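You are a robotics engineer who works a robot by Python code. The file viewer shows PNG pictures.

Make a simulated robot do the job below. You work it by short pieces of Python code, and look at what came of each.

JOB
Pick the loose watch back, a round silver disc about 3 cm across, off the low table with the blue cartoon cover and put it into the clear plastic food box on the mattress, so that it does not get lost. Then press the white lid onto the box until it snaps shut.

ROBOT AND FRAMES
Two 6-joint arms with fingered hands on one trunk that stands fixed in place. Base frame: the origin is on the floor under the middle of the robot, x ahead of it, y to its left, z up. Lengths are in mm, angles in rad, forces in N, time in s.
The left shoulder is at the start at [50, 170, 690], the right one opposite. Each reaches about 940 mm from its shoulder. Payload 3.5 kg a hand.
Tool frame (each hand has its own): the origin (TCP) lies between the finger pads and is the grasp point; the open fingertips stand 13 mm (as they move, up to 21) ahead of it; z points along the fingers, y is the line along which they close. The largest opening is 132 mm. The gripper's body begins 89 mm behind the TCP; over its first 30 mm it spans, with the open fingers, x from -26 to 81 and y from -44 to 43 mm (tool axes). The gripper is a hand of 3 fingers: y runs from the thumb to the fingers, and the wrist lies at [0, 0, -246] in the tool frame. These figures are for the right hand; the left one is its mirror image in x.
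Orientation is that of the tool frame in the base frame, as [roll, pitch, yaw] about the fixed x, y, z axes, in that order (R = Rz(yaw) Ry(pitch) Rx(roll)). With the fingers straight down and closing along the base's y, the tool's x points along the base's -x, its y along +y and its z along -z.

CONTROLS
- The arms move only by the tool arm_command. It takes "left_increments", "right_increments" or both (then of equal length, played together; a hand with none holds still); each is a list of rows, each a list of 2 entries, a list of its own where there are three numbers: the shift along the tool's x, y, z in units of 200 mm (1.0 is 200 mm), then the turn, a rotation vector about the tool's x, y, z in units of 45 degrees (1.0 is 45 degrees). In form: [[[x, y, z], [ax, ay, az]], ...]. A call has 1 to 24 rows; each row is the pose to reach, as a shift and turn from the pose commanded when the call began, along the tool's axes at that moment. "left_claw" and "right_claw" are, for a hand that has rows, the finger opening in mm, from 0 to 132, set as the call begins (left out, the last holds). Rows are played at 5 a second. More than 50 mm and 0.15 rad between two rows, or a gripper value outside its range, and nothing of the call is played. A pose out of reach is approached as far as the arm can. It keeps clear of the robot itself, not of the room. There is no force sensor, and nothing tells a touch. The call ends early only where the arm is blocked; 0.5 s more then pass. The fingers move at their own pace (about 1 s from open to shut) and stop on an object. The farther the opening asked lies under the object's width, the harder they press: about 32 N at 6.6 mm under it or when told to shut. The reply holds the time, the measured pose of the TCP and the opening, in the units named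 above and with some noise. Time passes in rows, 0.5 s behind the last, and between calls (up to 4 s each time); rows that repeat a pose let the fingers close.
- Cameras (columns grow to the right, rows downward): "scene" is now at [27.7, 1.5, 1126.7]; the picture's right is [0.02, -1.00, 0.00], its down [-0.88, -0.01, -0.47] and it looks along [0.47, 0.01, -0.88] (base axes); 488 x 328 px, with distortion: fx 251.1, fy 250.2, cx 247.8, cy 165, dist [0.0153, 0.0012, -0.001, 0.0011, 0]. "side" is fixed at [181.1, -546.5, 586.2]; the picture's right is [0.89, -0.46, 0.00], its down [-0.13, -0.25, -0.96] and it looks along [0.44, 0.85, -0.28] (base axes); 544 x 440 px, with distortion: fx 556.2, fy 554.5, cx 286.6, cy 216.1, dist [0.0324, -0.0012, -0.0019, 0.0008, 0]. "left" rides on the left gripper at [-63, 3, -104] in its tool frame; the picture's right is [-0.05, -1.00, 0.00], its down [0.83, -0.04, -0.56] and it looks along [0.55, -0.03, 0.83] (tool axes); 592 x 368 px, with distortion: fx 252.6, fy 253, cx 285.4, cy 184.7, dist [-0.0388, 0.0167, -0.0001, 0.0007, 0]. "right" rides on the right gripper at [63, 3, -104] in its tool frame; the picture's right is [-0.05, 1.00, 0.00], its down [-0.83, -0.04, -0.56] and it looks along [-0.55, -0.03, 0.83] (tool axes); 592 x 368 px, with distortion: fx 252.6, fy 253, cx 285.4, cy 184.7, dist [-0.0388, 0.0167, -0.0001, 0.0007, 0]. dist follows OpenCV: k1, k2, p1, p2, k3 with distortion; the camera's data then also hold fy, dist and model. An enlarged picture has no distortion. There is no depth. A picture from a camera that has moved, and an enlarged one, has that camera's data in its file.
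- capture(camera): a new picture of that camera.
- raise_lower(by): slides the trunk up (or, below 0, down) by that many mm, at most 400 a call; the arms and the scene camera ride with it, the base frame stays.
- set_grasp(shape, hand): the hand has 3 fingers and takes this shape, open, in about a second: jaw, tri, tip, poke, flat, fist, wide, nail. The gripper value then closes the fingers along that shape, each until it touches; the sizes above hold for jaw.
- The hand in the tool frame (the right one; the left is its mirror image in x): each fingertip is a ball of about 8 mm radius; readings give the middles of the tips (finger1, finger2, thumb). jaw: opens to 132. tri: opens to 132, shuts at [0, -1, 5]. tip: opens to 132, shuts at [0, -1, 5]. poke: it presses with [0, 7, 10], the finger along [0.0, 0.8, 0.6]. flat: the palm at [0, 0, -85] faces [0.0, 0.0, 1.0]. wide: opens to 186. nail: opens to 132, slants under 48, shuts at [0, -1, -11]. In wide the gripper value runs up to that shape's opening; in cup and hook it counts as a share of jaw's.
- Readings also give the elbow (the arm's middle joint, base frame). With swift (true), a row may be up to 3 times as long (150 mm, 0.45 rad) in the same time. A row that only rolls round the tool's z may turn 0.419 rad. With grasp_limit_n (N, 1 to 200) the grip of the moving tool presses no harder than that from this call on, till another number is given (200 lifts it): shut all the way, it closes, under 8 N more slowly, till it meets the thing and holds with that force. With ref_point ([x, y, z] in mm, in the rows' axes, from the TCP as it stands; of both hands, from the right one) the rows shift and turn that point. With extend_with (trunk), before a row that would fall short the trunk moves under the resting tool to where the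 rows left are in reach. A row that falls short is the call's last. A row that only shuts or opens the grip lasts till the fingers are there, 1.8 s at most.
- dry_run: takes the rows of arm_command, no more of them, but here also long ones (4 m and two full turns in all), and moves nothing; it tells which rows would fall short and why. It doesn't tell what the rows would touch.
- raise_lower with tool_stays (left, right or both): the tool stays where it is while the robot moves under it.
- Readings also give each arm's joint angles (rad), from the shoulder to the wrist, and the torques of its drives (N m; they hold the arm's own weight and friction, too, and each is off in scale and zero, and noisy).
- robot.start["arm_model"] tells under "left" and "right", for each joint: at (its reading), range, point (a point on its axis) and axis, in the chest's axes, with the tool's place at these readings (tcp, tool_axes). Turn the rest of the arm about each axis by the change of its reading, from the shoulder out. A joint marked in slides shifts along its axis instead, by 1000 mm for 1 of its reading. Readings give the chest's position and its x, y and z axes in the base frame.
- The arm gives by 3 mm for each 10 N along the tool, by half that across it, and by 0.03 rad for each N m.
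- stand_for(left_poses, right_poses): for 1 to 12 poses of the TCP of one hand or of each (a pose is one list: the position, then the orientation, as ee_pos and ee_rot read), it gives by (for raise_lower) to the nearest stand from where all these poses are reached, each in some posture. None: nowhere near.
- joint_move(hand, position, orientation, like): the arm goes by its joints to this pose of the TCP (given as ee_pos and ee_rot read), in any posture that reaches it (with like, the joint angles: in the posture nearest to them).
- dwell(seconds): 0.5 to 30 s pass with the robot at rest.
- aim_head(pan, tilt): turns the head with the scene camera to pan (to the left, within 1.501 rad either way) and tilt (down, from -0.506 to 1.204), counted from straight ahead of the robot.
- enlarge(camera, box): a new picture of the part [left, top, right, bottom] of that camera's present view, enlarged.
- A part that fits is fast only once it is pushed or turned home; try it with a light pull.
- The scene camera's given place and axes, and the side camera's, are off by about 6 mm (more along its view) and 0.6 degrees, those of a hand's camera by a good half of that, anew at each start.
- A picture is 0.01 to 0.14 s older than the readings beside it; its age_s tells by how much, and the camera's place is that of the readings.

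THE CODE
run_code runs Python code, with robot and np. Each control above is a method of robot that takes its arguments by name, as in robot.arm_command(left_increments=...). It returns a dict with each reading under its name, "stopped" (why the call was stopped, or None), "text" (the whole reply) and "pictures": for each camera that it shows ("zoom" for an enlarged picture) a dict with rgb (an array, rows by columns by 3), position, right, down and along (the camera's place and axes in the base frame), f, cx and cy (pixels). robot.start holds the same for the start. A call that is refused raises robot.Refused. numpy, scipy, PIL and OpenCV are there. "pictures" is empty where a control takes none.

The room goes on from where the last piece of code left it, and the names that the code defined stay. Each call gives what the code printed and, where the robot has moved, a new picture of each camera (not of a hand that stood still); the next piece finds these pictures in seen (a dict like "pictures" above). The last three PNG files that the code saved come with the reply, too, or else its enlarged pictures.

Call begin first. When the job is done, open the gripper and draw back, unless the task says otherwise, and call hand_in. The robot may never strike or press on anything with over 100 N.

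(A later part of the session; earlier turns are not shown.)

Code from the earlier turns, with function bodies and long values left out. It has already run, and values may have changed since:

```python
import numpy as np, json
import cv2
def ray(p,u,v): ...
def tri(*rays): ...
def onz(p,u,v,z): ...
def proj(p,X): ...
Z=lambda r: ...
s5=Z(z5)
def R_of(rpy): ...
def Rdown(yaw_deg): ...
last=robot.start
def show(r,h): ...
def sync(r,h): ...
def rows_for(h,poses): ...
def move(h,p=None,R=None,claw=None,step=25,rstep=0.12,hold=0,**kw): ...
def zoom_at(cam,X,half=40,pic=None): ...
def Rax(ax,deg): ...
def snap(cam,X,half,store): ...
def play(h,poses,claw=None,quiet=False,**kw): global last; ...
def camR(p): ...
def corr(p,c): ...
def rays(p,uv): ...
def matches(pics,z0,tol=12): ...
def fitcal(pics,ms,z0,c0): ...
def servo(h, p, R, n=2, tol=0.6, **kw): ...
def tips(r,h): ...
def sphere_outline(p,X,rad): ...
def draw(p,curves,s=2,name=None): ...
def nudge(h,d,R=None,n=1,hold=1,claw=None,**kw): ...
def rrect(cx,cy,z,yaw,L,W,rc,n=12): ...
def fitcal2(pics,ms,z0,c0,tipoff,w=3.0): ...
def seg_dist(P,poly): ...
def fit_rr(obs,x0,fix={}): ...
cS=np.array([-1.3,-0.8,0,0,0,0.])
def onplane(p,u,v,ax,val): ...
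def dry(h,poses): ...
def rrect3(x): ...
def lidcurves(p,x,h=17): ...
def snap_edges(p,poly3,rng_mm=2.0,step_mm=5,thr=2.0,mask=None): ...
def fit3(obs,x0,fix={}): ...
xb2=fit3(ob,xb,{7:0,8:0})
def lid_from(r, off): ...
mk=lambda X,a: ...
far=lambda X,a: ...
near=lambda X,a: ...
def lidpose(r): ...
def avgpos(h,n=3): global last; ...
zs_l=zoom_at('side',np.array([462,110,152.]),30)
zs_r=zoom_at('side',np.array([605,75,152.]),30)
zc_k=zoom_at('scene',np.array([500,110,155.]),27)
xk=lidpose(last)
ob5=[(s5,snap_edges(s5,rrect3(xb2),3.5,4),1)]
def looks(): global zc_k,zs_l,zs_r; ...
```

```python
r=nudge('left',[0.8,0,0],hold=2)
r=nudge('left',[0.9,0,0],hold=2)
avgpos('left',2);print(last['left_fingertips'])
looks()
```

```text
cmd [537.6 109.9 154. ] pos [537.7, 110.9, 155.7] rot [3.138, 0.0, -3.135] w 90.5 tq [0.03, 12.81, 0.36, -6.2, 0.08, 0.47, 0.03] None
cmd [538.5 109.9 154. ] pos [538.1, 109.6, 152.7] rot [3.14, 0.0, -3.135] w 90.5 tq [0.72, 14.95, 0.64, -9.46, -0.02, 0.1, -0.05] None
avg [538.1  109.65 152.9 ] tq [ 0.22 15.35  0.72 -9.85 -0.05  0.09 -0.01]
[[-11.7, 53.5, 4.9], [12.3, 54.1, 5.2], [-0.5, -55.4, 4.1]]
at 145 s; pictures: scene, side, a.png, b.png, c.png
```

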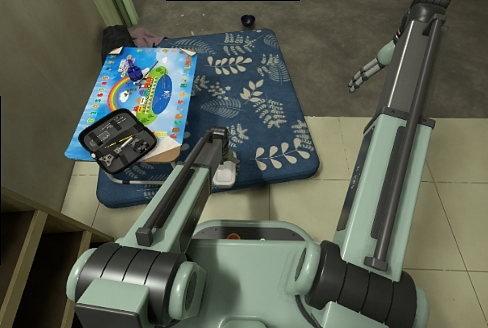

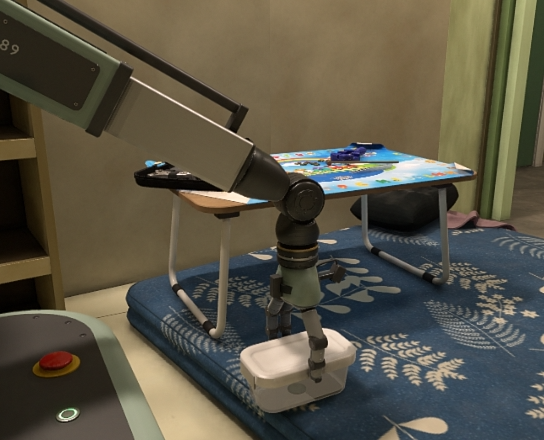

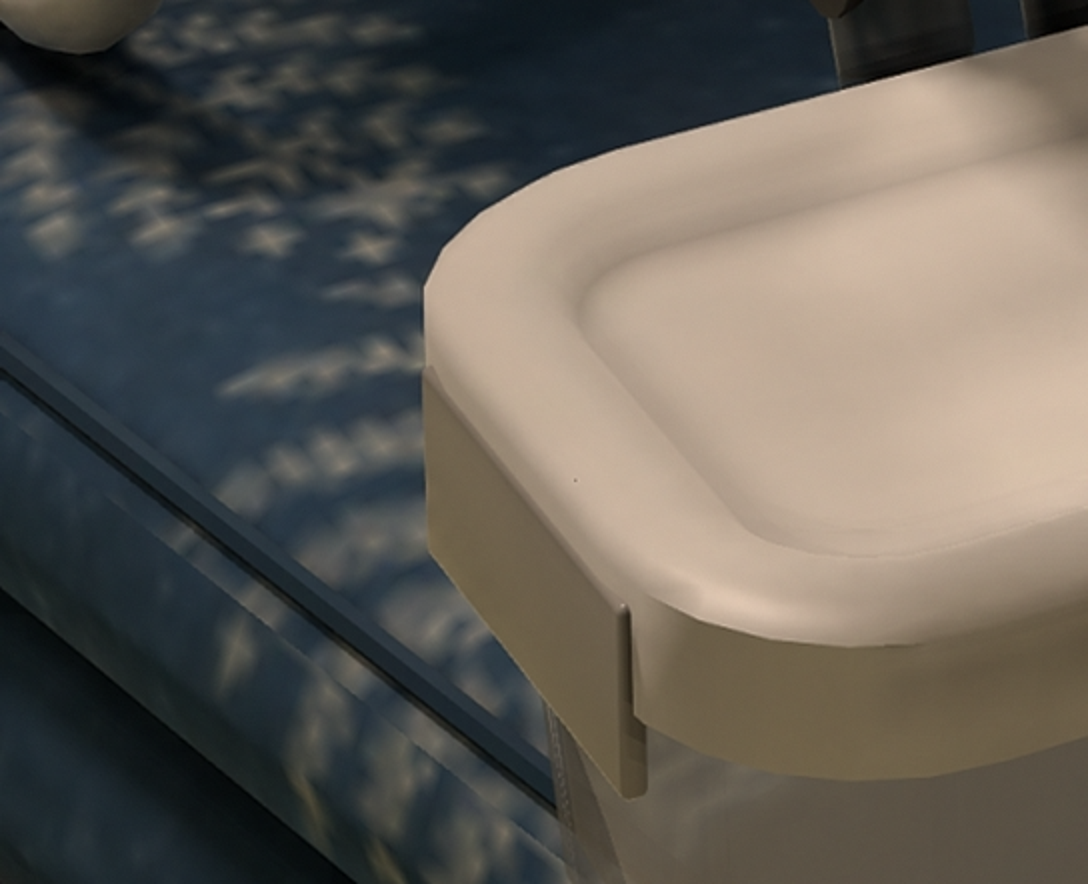

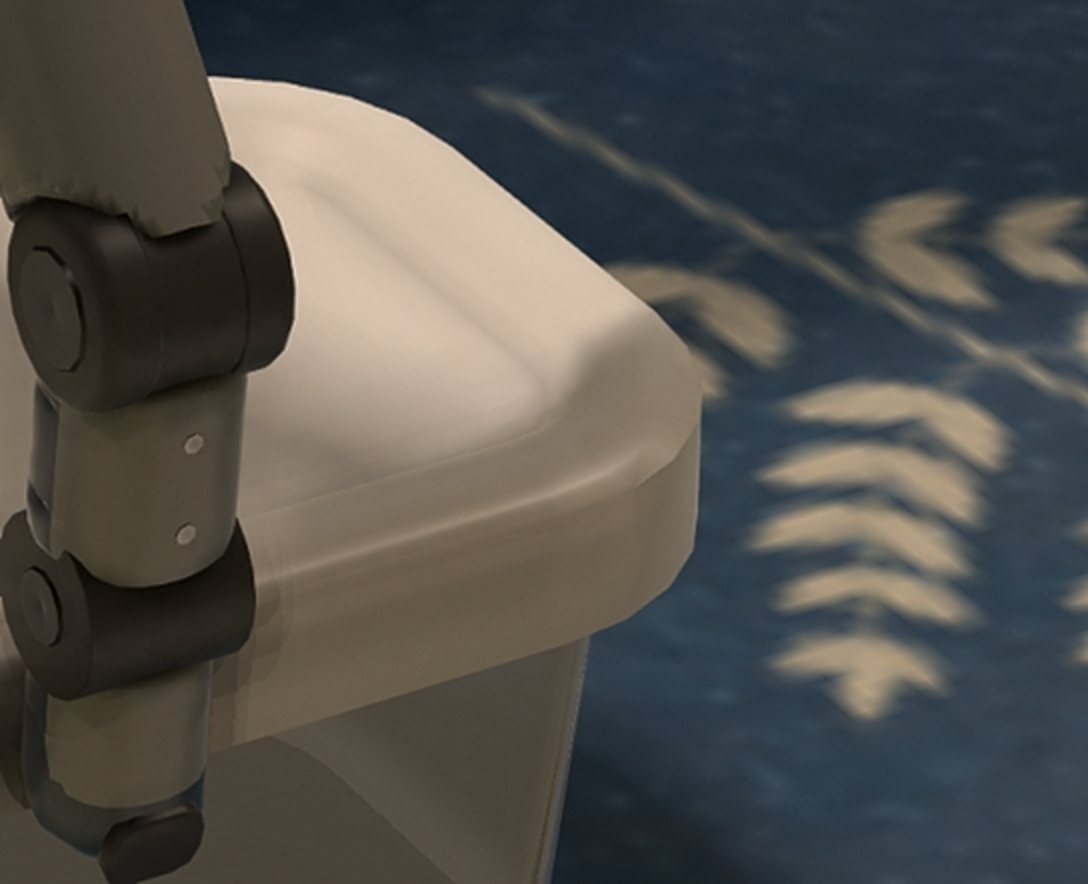

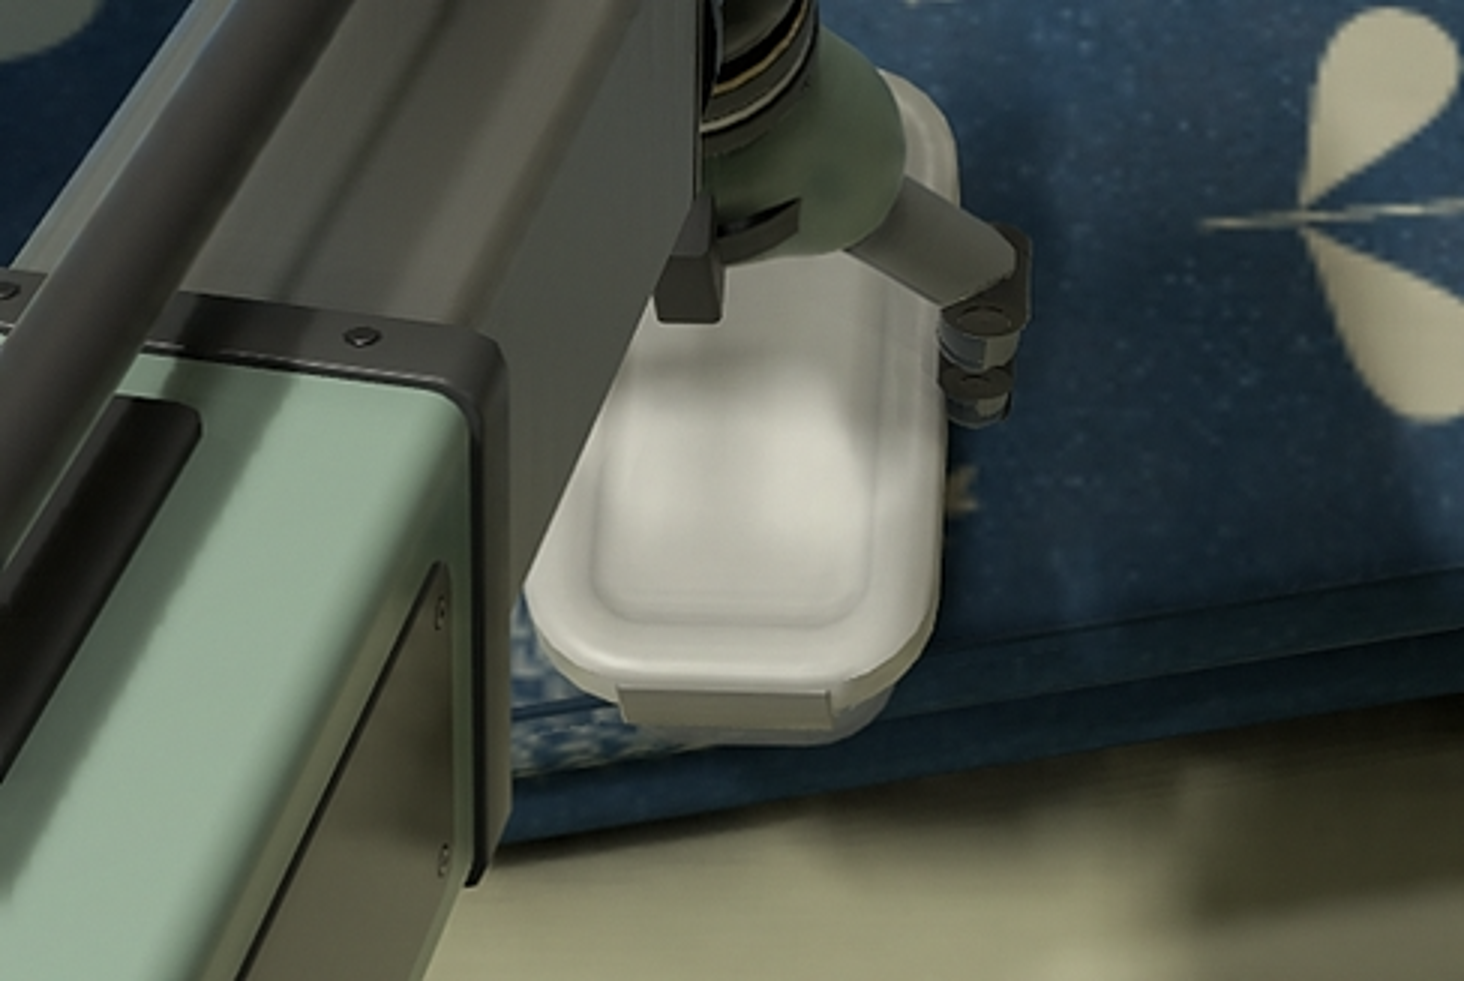

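```python
for i in range(8):
    r=nudge('left',[0,0,-1.5],hold=1)
    if r['left_joint torques'][1]<11.8: break
avgpos('left',2);print(last['left_fingertips'])
looks()
```

```text
cmd [538.5 109.9 152.5] pos [538.3, 110.6, 151.0] rot [-3.141, 0.0, -3.136] w 90.5 tq [0.09, 14.84, 0.6, -9.45, -0.08, 0.18, 0.02] None
cmd [538.5 109.9 151. ] pos [538.4, 110.1, 151.0] rot [-3.141, 0.0, -3.136] w 90.5 tq [0.3, 14.52, 0.46, -9.19, -0.03, 0.18, 0.01] None
cmd [538.5 109.9 149.5] pos [539.4, 110.6, 149.3] rot [-3.138, -0.001, -3.138] w 90.5 tq [0.53, 12.5, 0.88, -7.95, -0.01, 0.23, -0.08] None
cmd [538.5 109.9 148. ] pos [539.6, 110.6, 148.8] rot [-3.138, -0.001, -3.138] w 90.6 tq [0.17, 11.01, 0.63, -6.28, -0.08, 0.4, 0.02] None
avg [539.55 110.6  148.8 ] tq [-0.19 11.47  0.54 -6.57 -0.07  0.26  0.01]
[[-11.7, 53.5, 4.9], [12.3, 54.1, 5.2], [-0.5, -55.4, 4.1]]
at 148 s; pictures: scene, left, side, a.png, b.png, c.png
```

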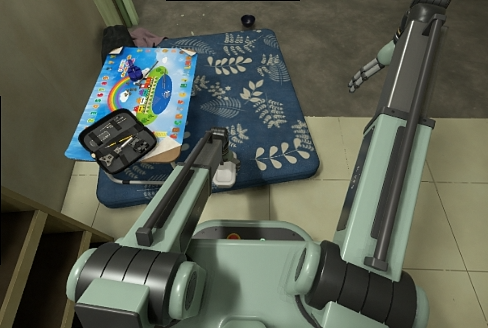

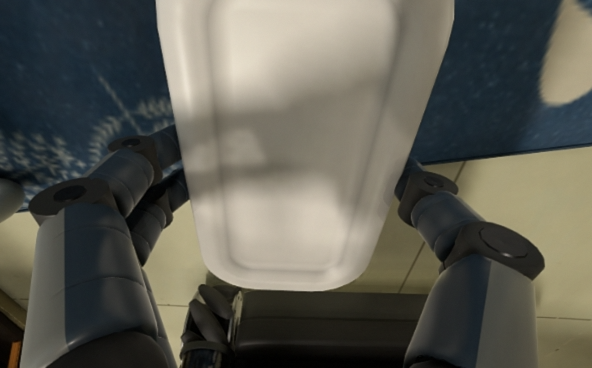

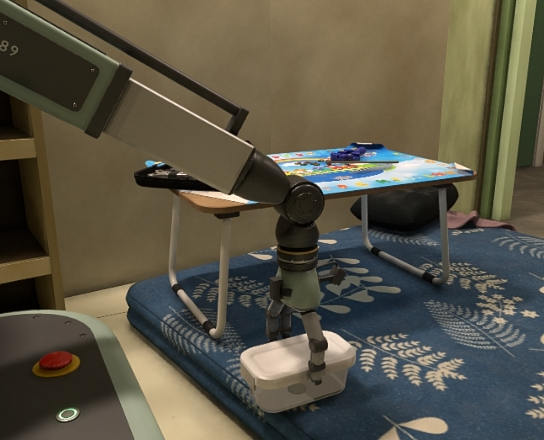

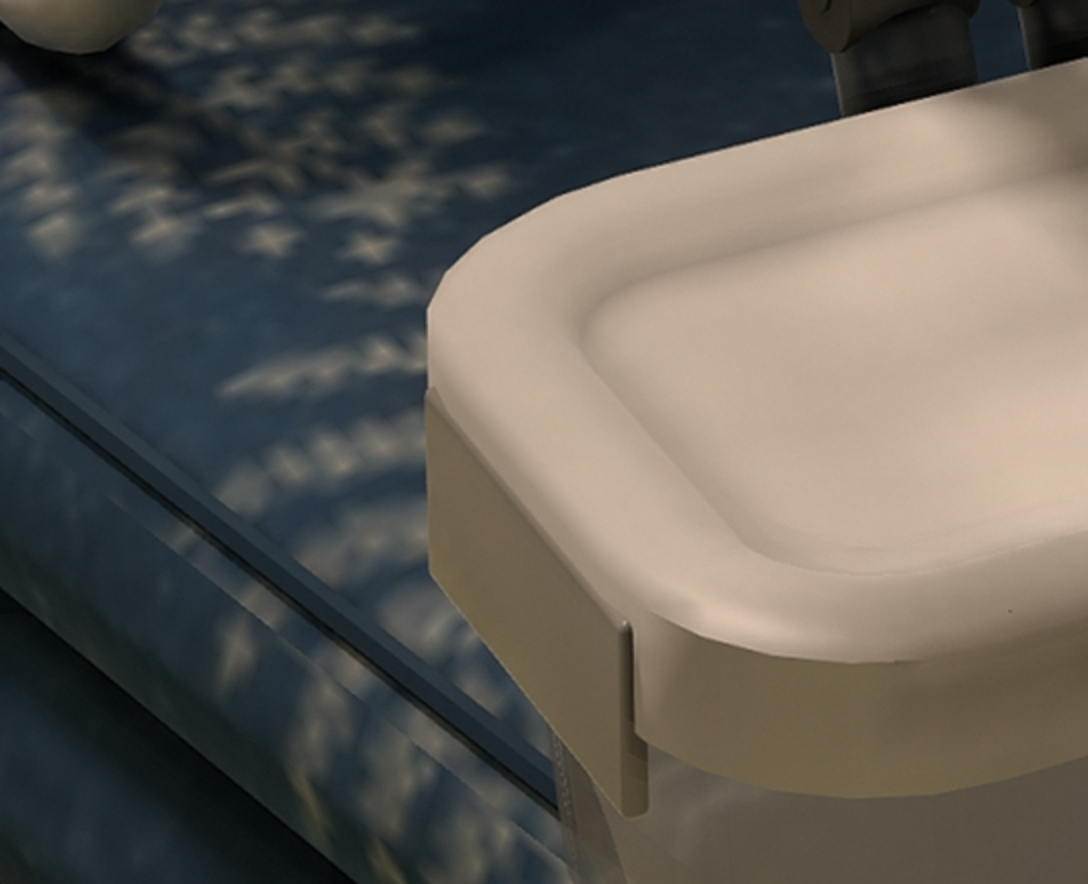

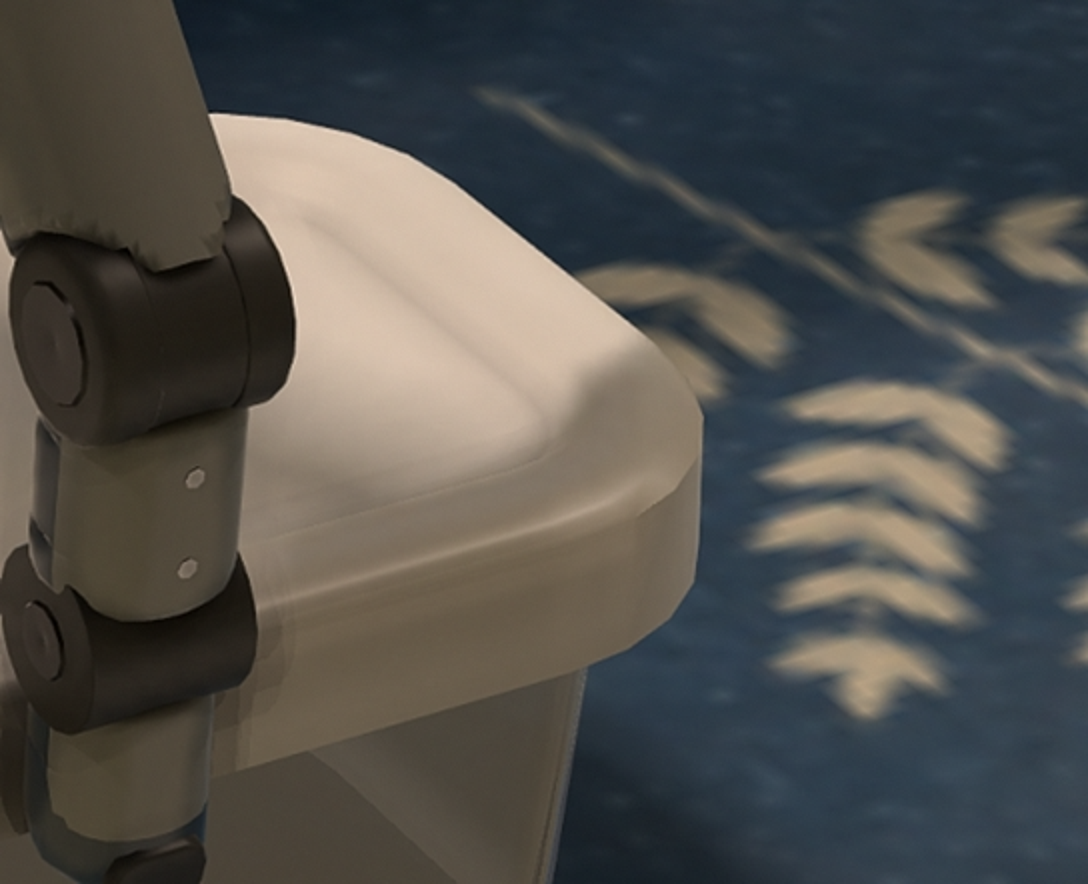

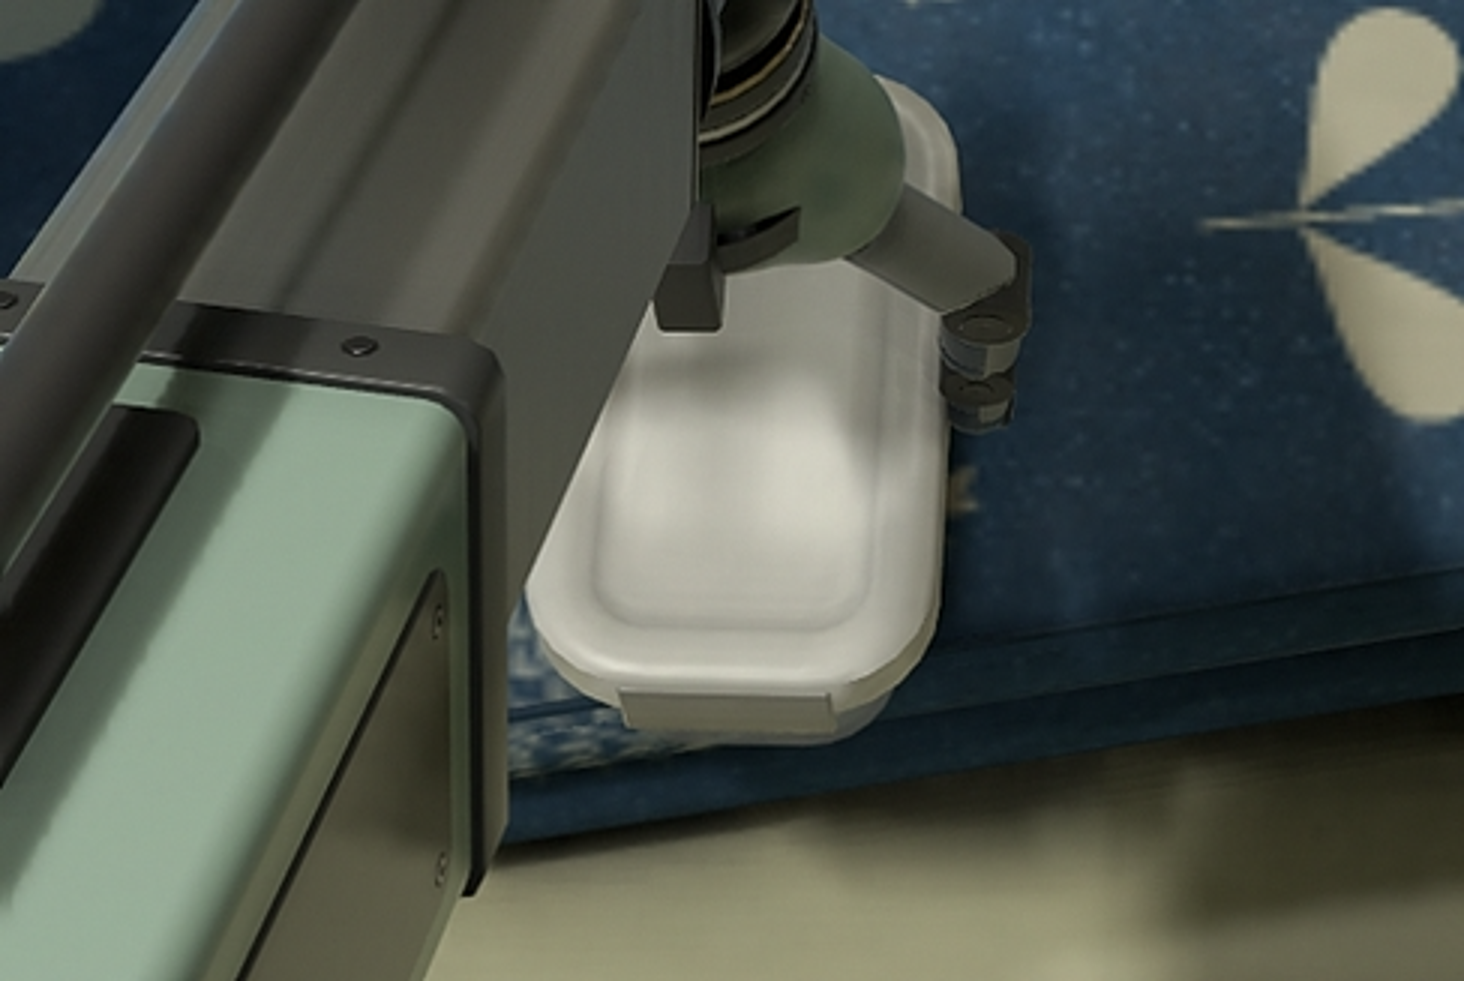

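```python
r=nudge('left',[0,0,1],hold=1)
r=nudge('left',[0,0,0],hold=4,claw=122)
r=nudge('left',[0,0,70],n=6,hold=1)
zs_l0=zoom_at('side',np.array([462,110,152.]),30)
zs_r0=zoom_at('side',np.array([605,75,152.]),30)
r=robot.set_grasp(shape='fist',hand='left');last=r;print(r['left_fingertips'],r['left_grip_width'])
r=nudge('left',[0,0,-35],n=4,hold=2,grasp_limit_n=200);print(r['left_fingertips'],r['left_grip_width'])
zs_k=zoom_at('side',np.array([539,110,170.]),62)
zc_k=zoom_at('scene',np.array([520,110,165.]),27)
draw(zs_k,[],2,'a.png');draw(zc_k,[],2,'b.png')
```

```text
cmd [538.5 109.9 149. ] pos [539.5, 110.6, 148.9] rot [-3.138, -0.001, -3.138] w 90.0 tq [0.23, 12.6, 0.71, -7.19, -0.09, 0.14, -0.02] None
cmd [538.5 109.9 149. ] pos [539.8, 111.6, 148.3] rot [-3.142, -0.001, -3.137] w 122.3 tq [0.48, 14.85, 0.62, -9.95, -0.04, 0.02, 0.02] None
cmd [538.5 109.9 219. ] pos [539.2, 110.3, 219.7] rot [-3.142, -0.001, -3.137] w 122.3 tq [0.42, 15.33, 0.57, -8.15, -0.07, -0.06, 0.01] None
[[-11.9, -35.9, -74.9], [12.0, -36.8, -75.0], [0.1, 10.0, -5.7]] 0.0
cmd [538.5 109.9 184. ] pos [538.5, 110.9, 184.8] rot [-3.142, -0.001, -3.137] w 0.0 tq [0.7, 14.41, 0.64, -9.25, 0.0, 0.08, -0.05] None
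[[-12.1, -35.1, -75.3], [12.3, -34.3, -77.7], [-0.2, 8.1, -5.6]] 0.0
at 156 s; pictures: scene, left, side, a.png, b.png
```

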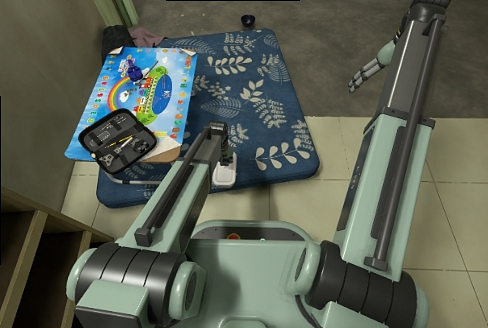

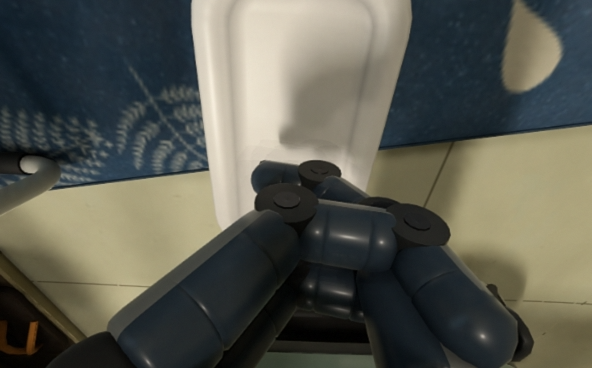

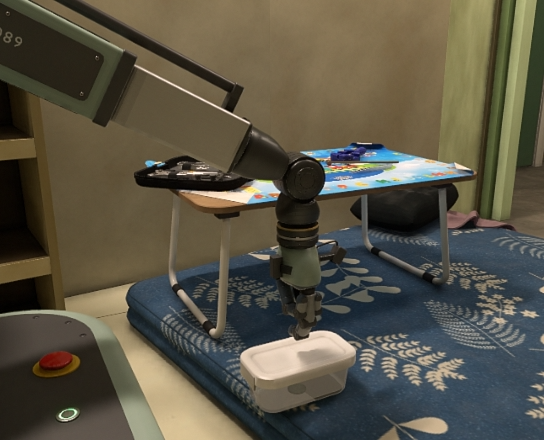

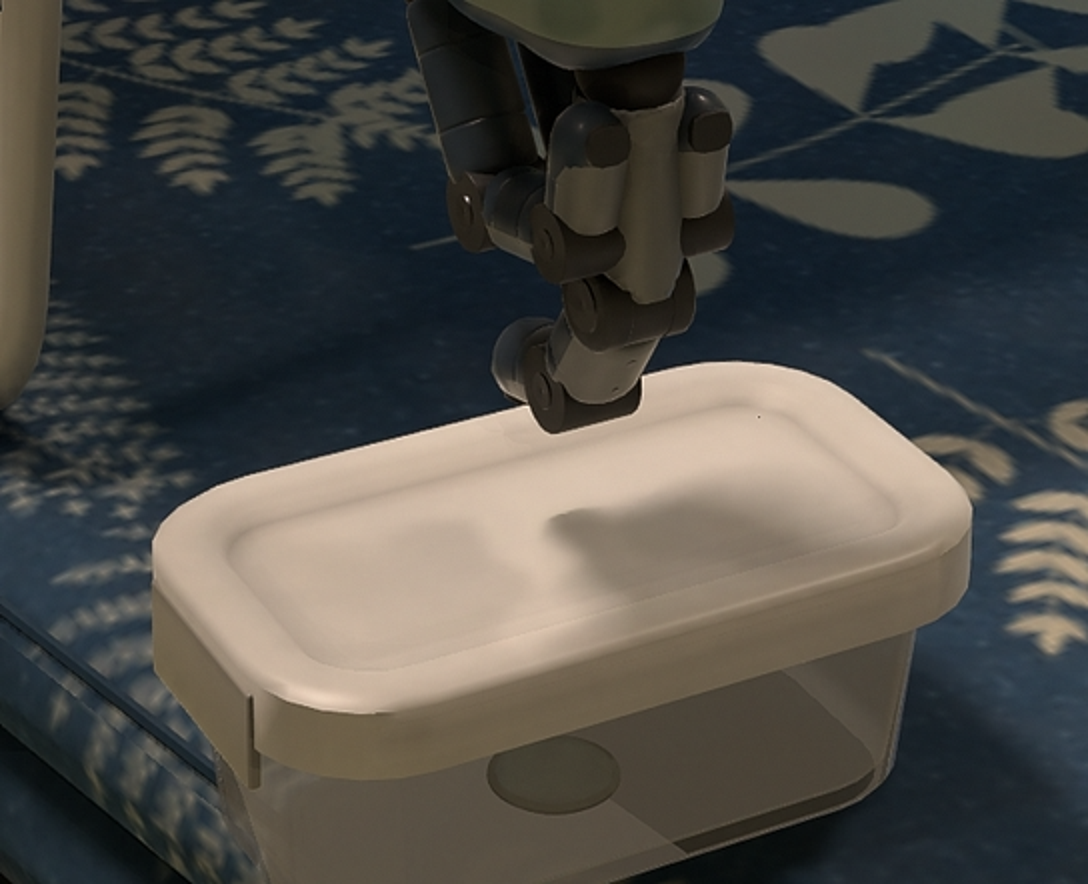

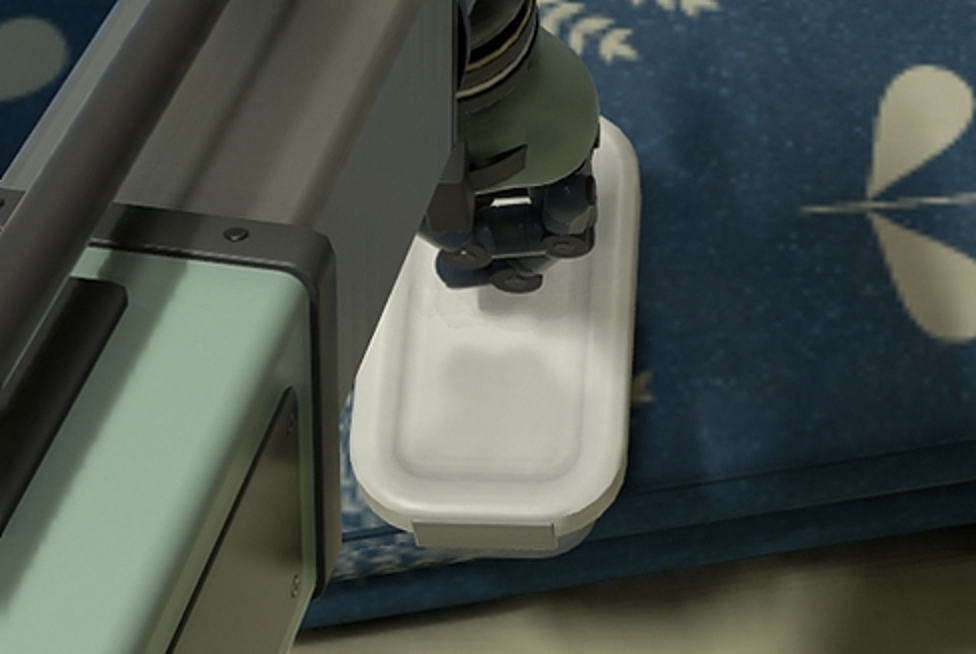

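```python
SB=[232,325,368,425]
def sidez(): return robot.enlarge(camera='side',box=SB)['pictures']['zoom']
ref=sidez()
qr=corr(ref,cS)
feat={'nearTab':[456.5,84,137],'nearL':[462,145,152],'far':[618,75,146],'boxN':[482,76,88],'boxF':[603,78,90]}
def track(p,ref=ref):
    g0=cv2.cvtColor(ref['rgb'],cv2.COLOR_RGB2GRAY).astype(np.float32);g1=cv2.cvtColor(p['rgb'],cv2.COLOR_RGB2GRAY).astype(np.float32)
    out={}
    for k,X in feat.items():
        u,v=np.round(proj(qr,X)[0]).astype(int);h=16;s=16
        T=g0[v-h:v+h,u-h:u+h];S=g1[max(v-h-s,0):v+h+s,max(u-h-s,0):u+h+s]
        m=cv2.matchTemplate(S,T,cv2.TM_SQDIFF);j,i=np.unravel_index(m.argmin(),m.shape)
        def sub(a,b,c): return 0.5*(a-c)/(a-2*b+c+1e-9)
        di=sub(*m[j,i-1:i+2]) if 0<i<m.shape[1]-1 else 0;dj=sub(*m[j-1:j+2,i]) if 0<j<m.shape[0]-1 else 0
        sc=np.linalg.norm(np.array(X)-qr['position'])/qr['f']
        out[k]=(round(float((max(u-h-s,0)+i+di-(u-h))*sc),1),round(float((max(v-h-s,0)+j+dj-(v-h))*sc/0.87),1))
    return out
draw(ref,[(proj(qr,X)[0]+np.array([[-16,-16],[16,-16],[16,16],[-16,16],[-16,-16]]),'red') for X in feat.values()],2,'b.png')
r=nudge('left',[3,2,-24],n=4,hold=1)
for i in range(14):
    r=nudge('left',[0,0,-2],hold=1)
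    Fz=(14.4-r['left_joint torques'][1])/0.49
    p=sidez();print('   F~%.0f'%Fz,r['left_fingertips'][2],track(p))
    if Fz>30 or r['stopped']: break
draw(p,[],2,'a.png')
```

```text
cmd [541.5 111.9 160. ] pos [540.3, 111.9, 160.0] rot [-3.142, -0.001, -3.137] w 0.0 tq [0.13, 14.26, 0.58, -9.45, -0.02, 0.15, 0.06] None
cmd [541.5 111.9 158. ] pos [541.7, 112.6, 157.5] rot [-3.142, -0.001, -3.137] w 0.0 tq [0.08, 14.07, 0.7, -9.44, -0.06, 0.13, 0.03] None
   F~1 [-0.2, 8.1, -5.6] {'nearTab': (0.0, 0.0), 'nearL': (0.0, 0.0), 'far': (-0.0, 0.1), 'boxN': (-0.0, 0.0), 'boxF': (0.0, 0.0)}
cmd [541.5 111.9 156. ] pos [540.0, 110.9, 156.8] rot [-3.142, -0.001, -3.137] w 0.0 tq [0.32, 13.92, 0.85, -9.04, -0.08, 0.18, 0.02] None
   F~1 [-0.2, 8.1, -5.6] {'nearTab': (0.0, -0.0), 'nearL': (0.0, 0.0), 'far': (-0.0, 0.1), 'boxN': (-0.0, 0.0), 'boxF': (0.0, 0.0)}
cmd [541.5 111.9 154. ] pos [542.2, 112.0, 155.2] rot [-3.142, -0.001, -3.137] w 0.0 tq [0.29, 12.64, 0.78, -8.1, -0.14, 0.14, 0.09] None
   F~4 [0.2, 7.6, -7.1] {'nearTab': (0.0, -0.0), 'nearL': (-0.0, -0.0), 'far': (-0.0, 0.1), 'boxN': (0.0, -0.0), 'boxF': (-0.0, -0.0)}
cmd [541.5 111.9 152. ] pos [542.3, 111.9, 154.8] rot [3.14, -0.001, -3.137] w 0.0 tq [0.16, 10.21, 0.65, -5.64, -0.27, 0.4, 0.04] None
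   F~9 [0.2, 8.5, -7.4] {'nearTab': (0.0, -0.1), 'nearL': (0.0, 0.0), 'far': (0.0, 0.1), 'boxN': (0.0, -0.0), 'boxF': (0.0, 0.0)}
cmd [541.5 111.9 150. ] pos [542.4, 112.2, 154.7] rot [3.137, 0.004, -3.137] w 0.0 tq [0.16, 8.55, 0.69, -3.65, 0.03, 0.43, 0.02] None
   F~12 [-0.2, 8.5, -7.2] {'nearTab': (0.1, -0.1), 'nearL': (0.1, 0.1), 'far': (0.1, 0.2), 'boxN': (0.0, -0.0), 'boxF': (0.1, 0.1)}
cmd [541.5 111.9 148. ] pos [542.5, 112.3, 154.8] rot [3.137, 0.004, -3.137] w 0.0 tq [0.22, 5.9, 0.6, -1.01, 0.15, 0.64, 0.02] None
   F~17 [-0.2, 8.5, -7.2] {'nearTab': (0.2, -0.2), 'nearL': (0.1, 0.1), 'far': (0.1, 0.4), 'boxN': (0.1, -0.0), 'boxF': (0.1, 0.1)}
cmd [541.5 111.9 146. ] pos [541.0, 112.7, 155.0] rot [3.136, 0.004, -3.137] w 0.0 tq [-0.03, 3.52, 0.61, 1.3, 0.2, 0.82, -0.02] None
   F~22 [-0.2, 8.5, -7.2] {'nearTab': (0.3, 0.3), 'nearL': (0.2, 0.2), 'far': (0.1, 0.4), 'boxN': (0.1, -0.0), 'boxF': (0.2, 0.2)}
cmd [541.5 111.9 144. ] pos [541.1, 112.7, 155.0] rot [3.137, 0.004, -3.134] w 0.0 tq [0.02, -0.74, 0.66, 4.26, 0.02, 1.19, 0.03] None
   F~31 [-0.2, 8.5, -7.2] {'nearTab': (0.2, 0.2), 'nearL': (0.2, -0.2), 'far': (0.1, 0.5), 'boxN': (0.2, -0.0), 'boxF': (0.2, -0.2)}
at 162 s; pictures: scene, left, side, b.png, a.png
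```

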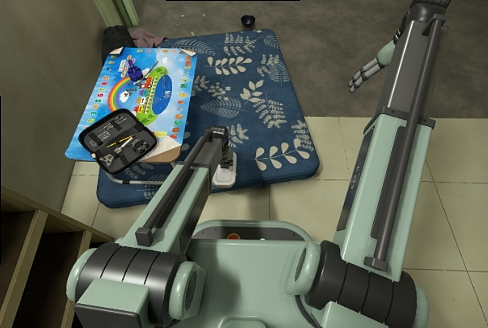

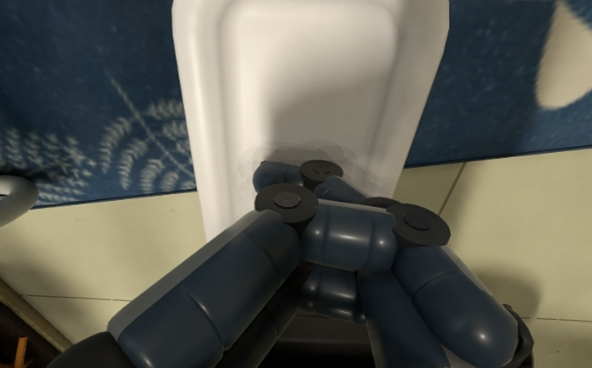

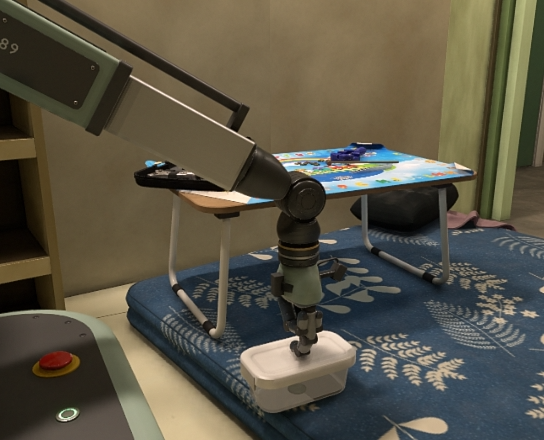

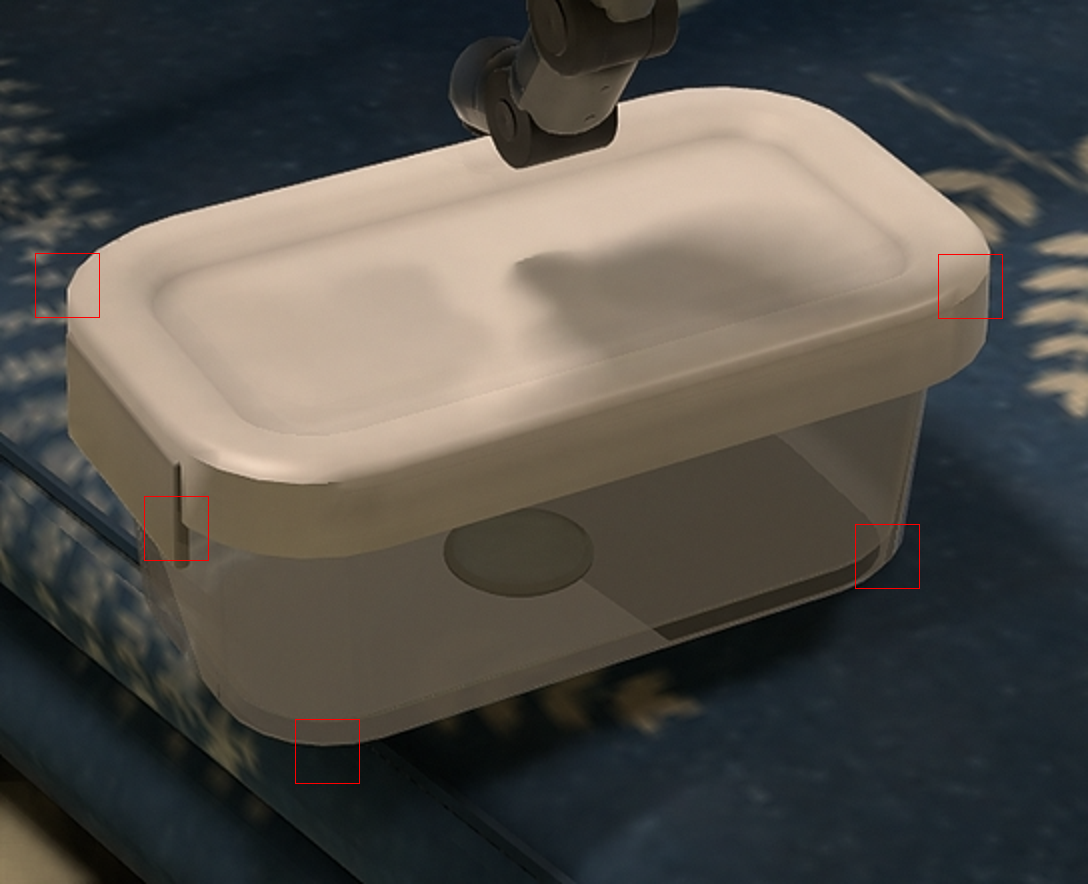

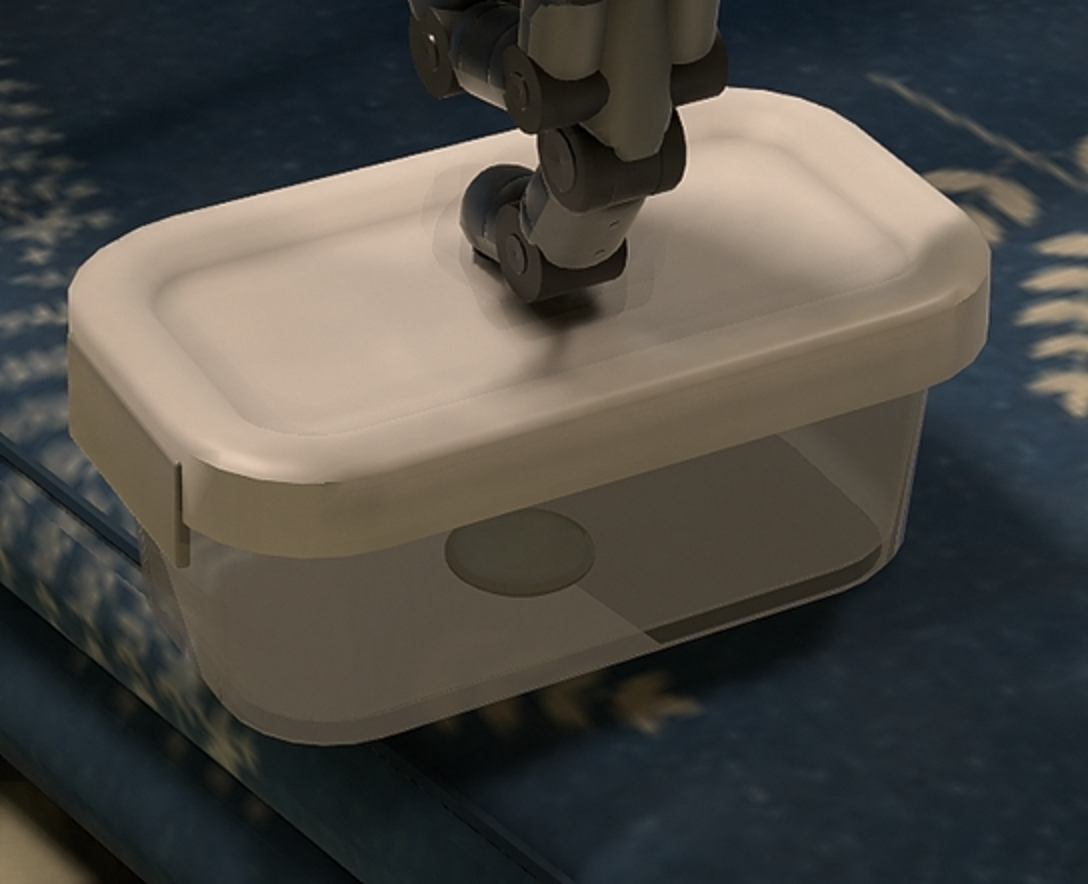

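```python
for i in range(4):
    r=nudge('left',[0,0,-2],hold=2)
    Fz=(14.4-r['left_joint torques'][1])/0.49
    p=sidez();tk=track(p);print('   F~%.0f'%Fz,r['left_fingertips'][2],tk)
    if Fz>55 or r['stopped'] or tk['nearTab'][1]>1.2: break
draw(p,[],2,'a.png')
```

```text
cmd [541.5 111.9 142. ] pos [542.4, 111.9, 154.7] rot [3.136, 0.003, -3.133] w 0.0 tq [0.97, -2.19, 0.67, 5.92, -0.15, 1.22, -0.06] None
   F~34 [0.2, 8.2, -8.9] {'nearTab': (0.1, -0.3), 'nearL': (0.2, 0.2), 'far': (0.5, -7.3), 'boxN': (0.1, -0.1), 'boxF': (0.2, 0.2)}
cmd [541.5 111.9 140. ] pos [542.9, 112.1, 153.5] rot [3.136, 0.003, -3.133] w 0.0 tq [0.92, -2.77, 0.59, 7.09, -0.02, 1.23, -0.08] None
   F~35 [0.1, 7.5, -7.9] {'nearTab': (0.2, 0.2), 'nearL': (0.2, -0.2), 'far': (0.1, 0.5), 'boxN': (0.1, -0.1), 'boxF': (0.2, -0.2)}
cmd [541.5 111.9 138. ] pos [542.2, 112.2, 151.8] rot [3.136, 0.005, -3.133] w 0.0 tq [1.65, -5.2, 0.72, 9.63, -0.2, 1.3, -0.09] None
   F~40 [-0.6, 7.9, -9.3] {'nearTab': (0.2, 0.1), 'nearL': (0.2, -0.2), 'far': (0.2, 0.4), 'boxN': (0.1, -0.1), 'boxF': (0.2, -0.2)}
cmd [541.5 111.9 136. ] pos [542.2, 112.1, 151.9] rot [3.134, 0.005, -3.133] w 0.0 tq [1.61, -8.04, 0.45, 11.79, -0.42, 1.5, 0.01] None
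   F~46 [-0.6, 7.9, -9.3] {'nearTab': (0.3, 0.1), 'nearL': (0.2, -0.2), 'far': (0.5, -7.3), 'boxN': (0.2, -0.1), 'boxF': (0.2, -0.2)}
at 166 s; pictures: scene, side, a.png
```

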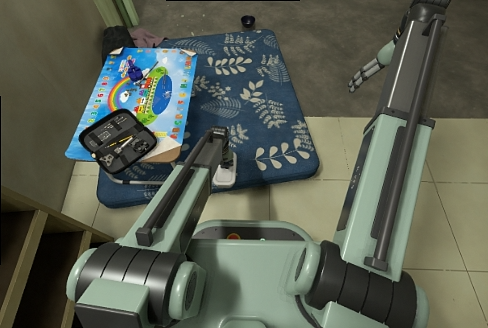

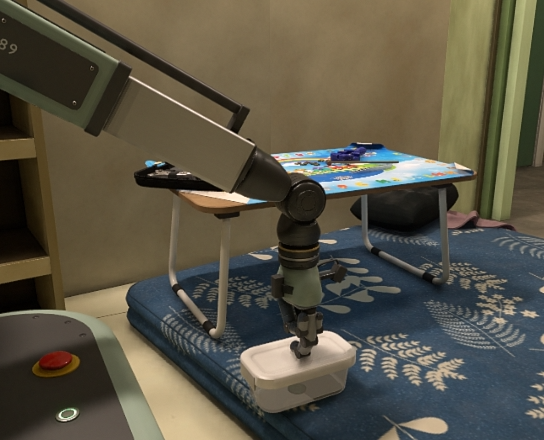

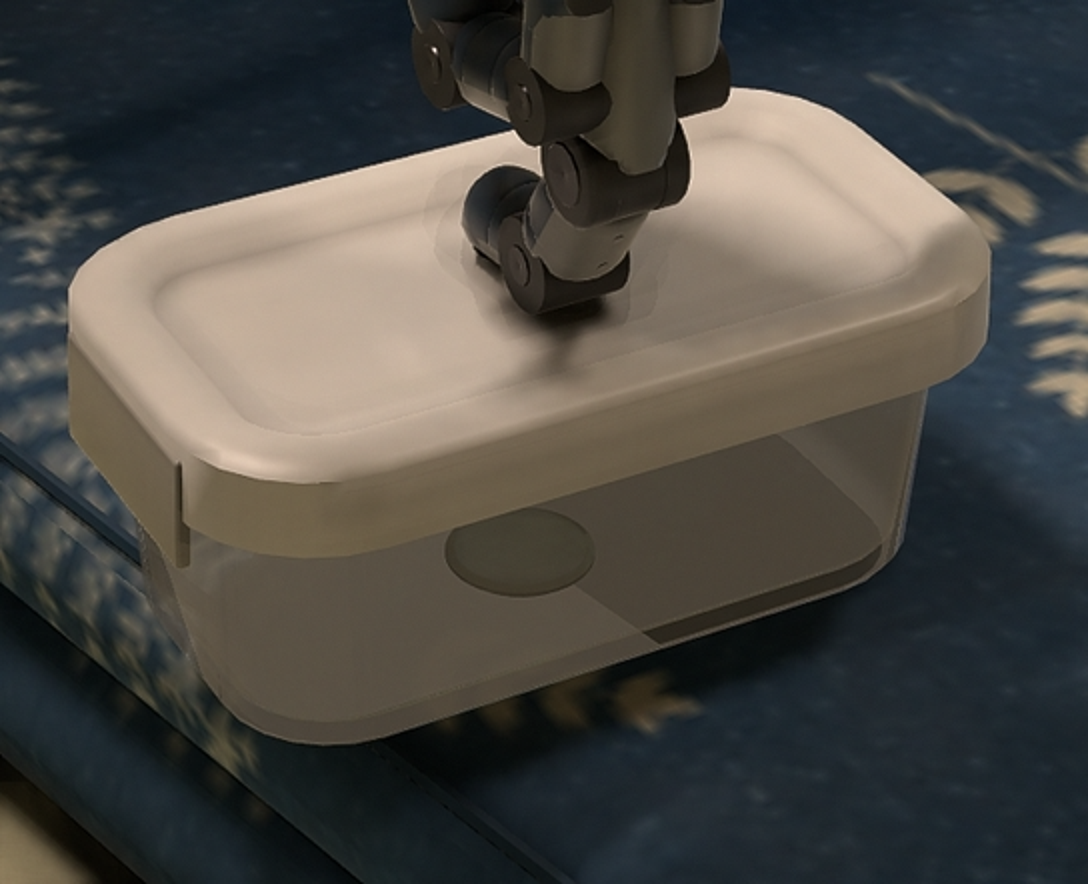

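```python
r=nudge('left',[0,0,24],n=6,hold=0)
r=move('left',[539,110.3,225],step=15,hold=1)
p=sidez();print(track(p))
r=robot.set_grasp(shape='jaw',hand='left');last=r;print(r['left_fingertips'],r['left_grip_width'])
r=move('left',[539,110.3,175],step=12,hold=1,claw=118)
r=nudge('left',[0,0,-25.5],n=4,hold=2)
ref2=sidez()
r=nudge('left',[0,0,0],hold=8,claw=80,grasp_limit_n=10); print(r['left_fingertips'])
p=sidez();print(track(p,ref2))
r=nudge('left',[0,0,6.5],n=4,hold=3)
p=sidez();print(track(p,ref2))
draw(ref2,[],2,'a.png');draw(p,[],2,'b.png')
```

```text
cmd [541.5 111.9 160. ] pos [544.1, 114.4, 162.2] rot [3.137, 0.002, -3.136] w 0.0 tq [-1.01, 8.48, 0.62, -4.86, 0.71, 0.25, -0.03] None
left t 169.2 pos [538.9, 109.2, 224.3] rot [3.141, 0.001, -3.137] w 0.0 stopped None
{'nearTab': (1.1, 0.8), 'nearL': (0.8, 0.7), 'far': (1.2, 1.6), 'boxN': (1.1, 0.7), 'boxF': (1.3, 0.6)}
[[-11.5, -46.0, -33.9], [11.3, -46.1, -34.1], [-0.3, -32.0, 12.7]] 58.2
left t 172.1 pos [540.4, 111.6, 175.0] rot [3.141, 0.001, -3.137] w 0.0 stopped None
STOP time_s: 173.8
left_ee_pos: [541.0, 106.7, 165.8]
left_ee_rot: [-3.114, 0.002, -3.138]
left_grip_width: 0.0
left_shape: jaw
left_fingertips: [[-12.3, -31.6, -26.0], [11.5, -30.2, -26.2], [-0.2, 1.3, -1.5]]
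left_joint angles: [-0.115, 1.061, 0.0, 0.145, 0.031, -1.056, 1.674]
left_joint torques: [-0.29, 15.34, 0.49, -9.54, -0.09, 0.06, 0.02]
left_elbow: [453.8, 123.9, 461.5]
right_ee_pos: [615.3, -384.3, 558.8]
right_ee_rot: [3.127, 0.006, -3.135]
right_grip_width: 131.9
right_shape: jaw
right_fingertips: [[12.5, 73.9, 5.8], [-12.3, 73.8, 5.5], [0.1, -75.1, 4.3]]
right_joint angles: [0.368, 1.765, 0.0, 0.195, 0.016, -1.763, -1.944]
right_joint torques: [-0.84, 13.0, 0.01, 4.69, -0.19, 0.27, -0.13]
right_elbow: [523.7, -352.8, 787.8]
left joints allow a turn about the tool's z of: [4.538, -1.222]
trunk travel left (down, up): [-176.0, 534.0]
chest position: [0.6, 0.4, 688.4]
chest axes: [[1.0, 0.0002, -0.0003], [-0.0002, 1.0, 0.0003], [0.0003, -0.0003, 1.0]]
head pan, tilt: [0.016, 1.077]
stopped in row 6 (left hand): the arm was blocked; the commanded pose is now the measured one
cmd [541.  106.7 165.8] pos [541.0, 106.7, 165.8] rot [-3.114, 0.002, -3.138] w 0.0 tq [-0.29, 15.34, 0.49, -9.54, -0.09, 0.06, 0.02] stopped in row 6 (left hand): the arm was blocked; the commanded pose is now the measured one
cmd [541.  106.7 165.8] pos [541.0, 105.9, 168.6] rot [-3.122, 0.003, -3.139] w 80.5 tq [0.13, 13.74, 0.74, -8.59, -0.09, -0.06, 0.06] None
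[[-13.2, 47.6, 4.9], [12.0, 47.7, 5.2], [-0.5, -49.1, 3.7]]
{'nearTab': (5.9, 5.3), 'nearL': (-4.3, -4.1), 'far': (-0.8, -0.4), 'boxN': (-6.1, 7.0), 'boxF': (-4.7, -7.5)}
cmd [541.  106.7 172.3] pos [540.3, 105.7, 173.3] rot [-3.12, 0.0, -3.138] w 80.4 tq [0.2, 15.48, 0.68, -9.36, -0.09, 0.0, 0.01] None
{'nearTab': (-0.3, -0.4), 'nearL': (-1.1, -0.1), 'far': (-2.0, 4.6), 'boxN': (-0.1, -0.7), 'boxF': (-1.8, -1.6)}
at 179 s; pictures: scene, left, side, a.png, b.png
```

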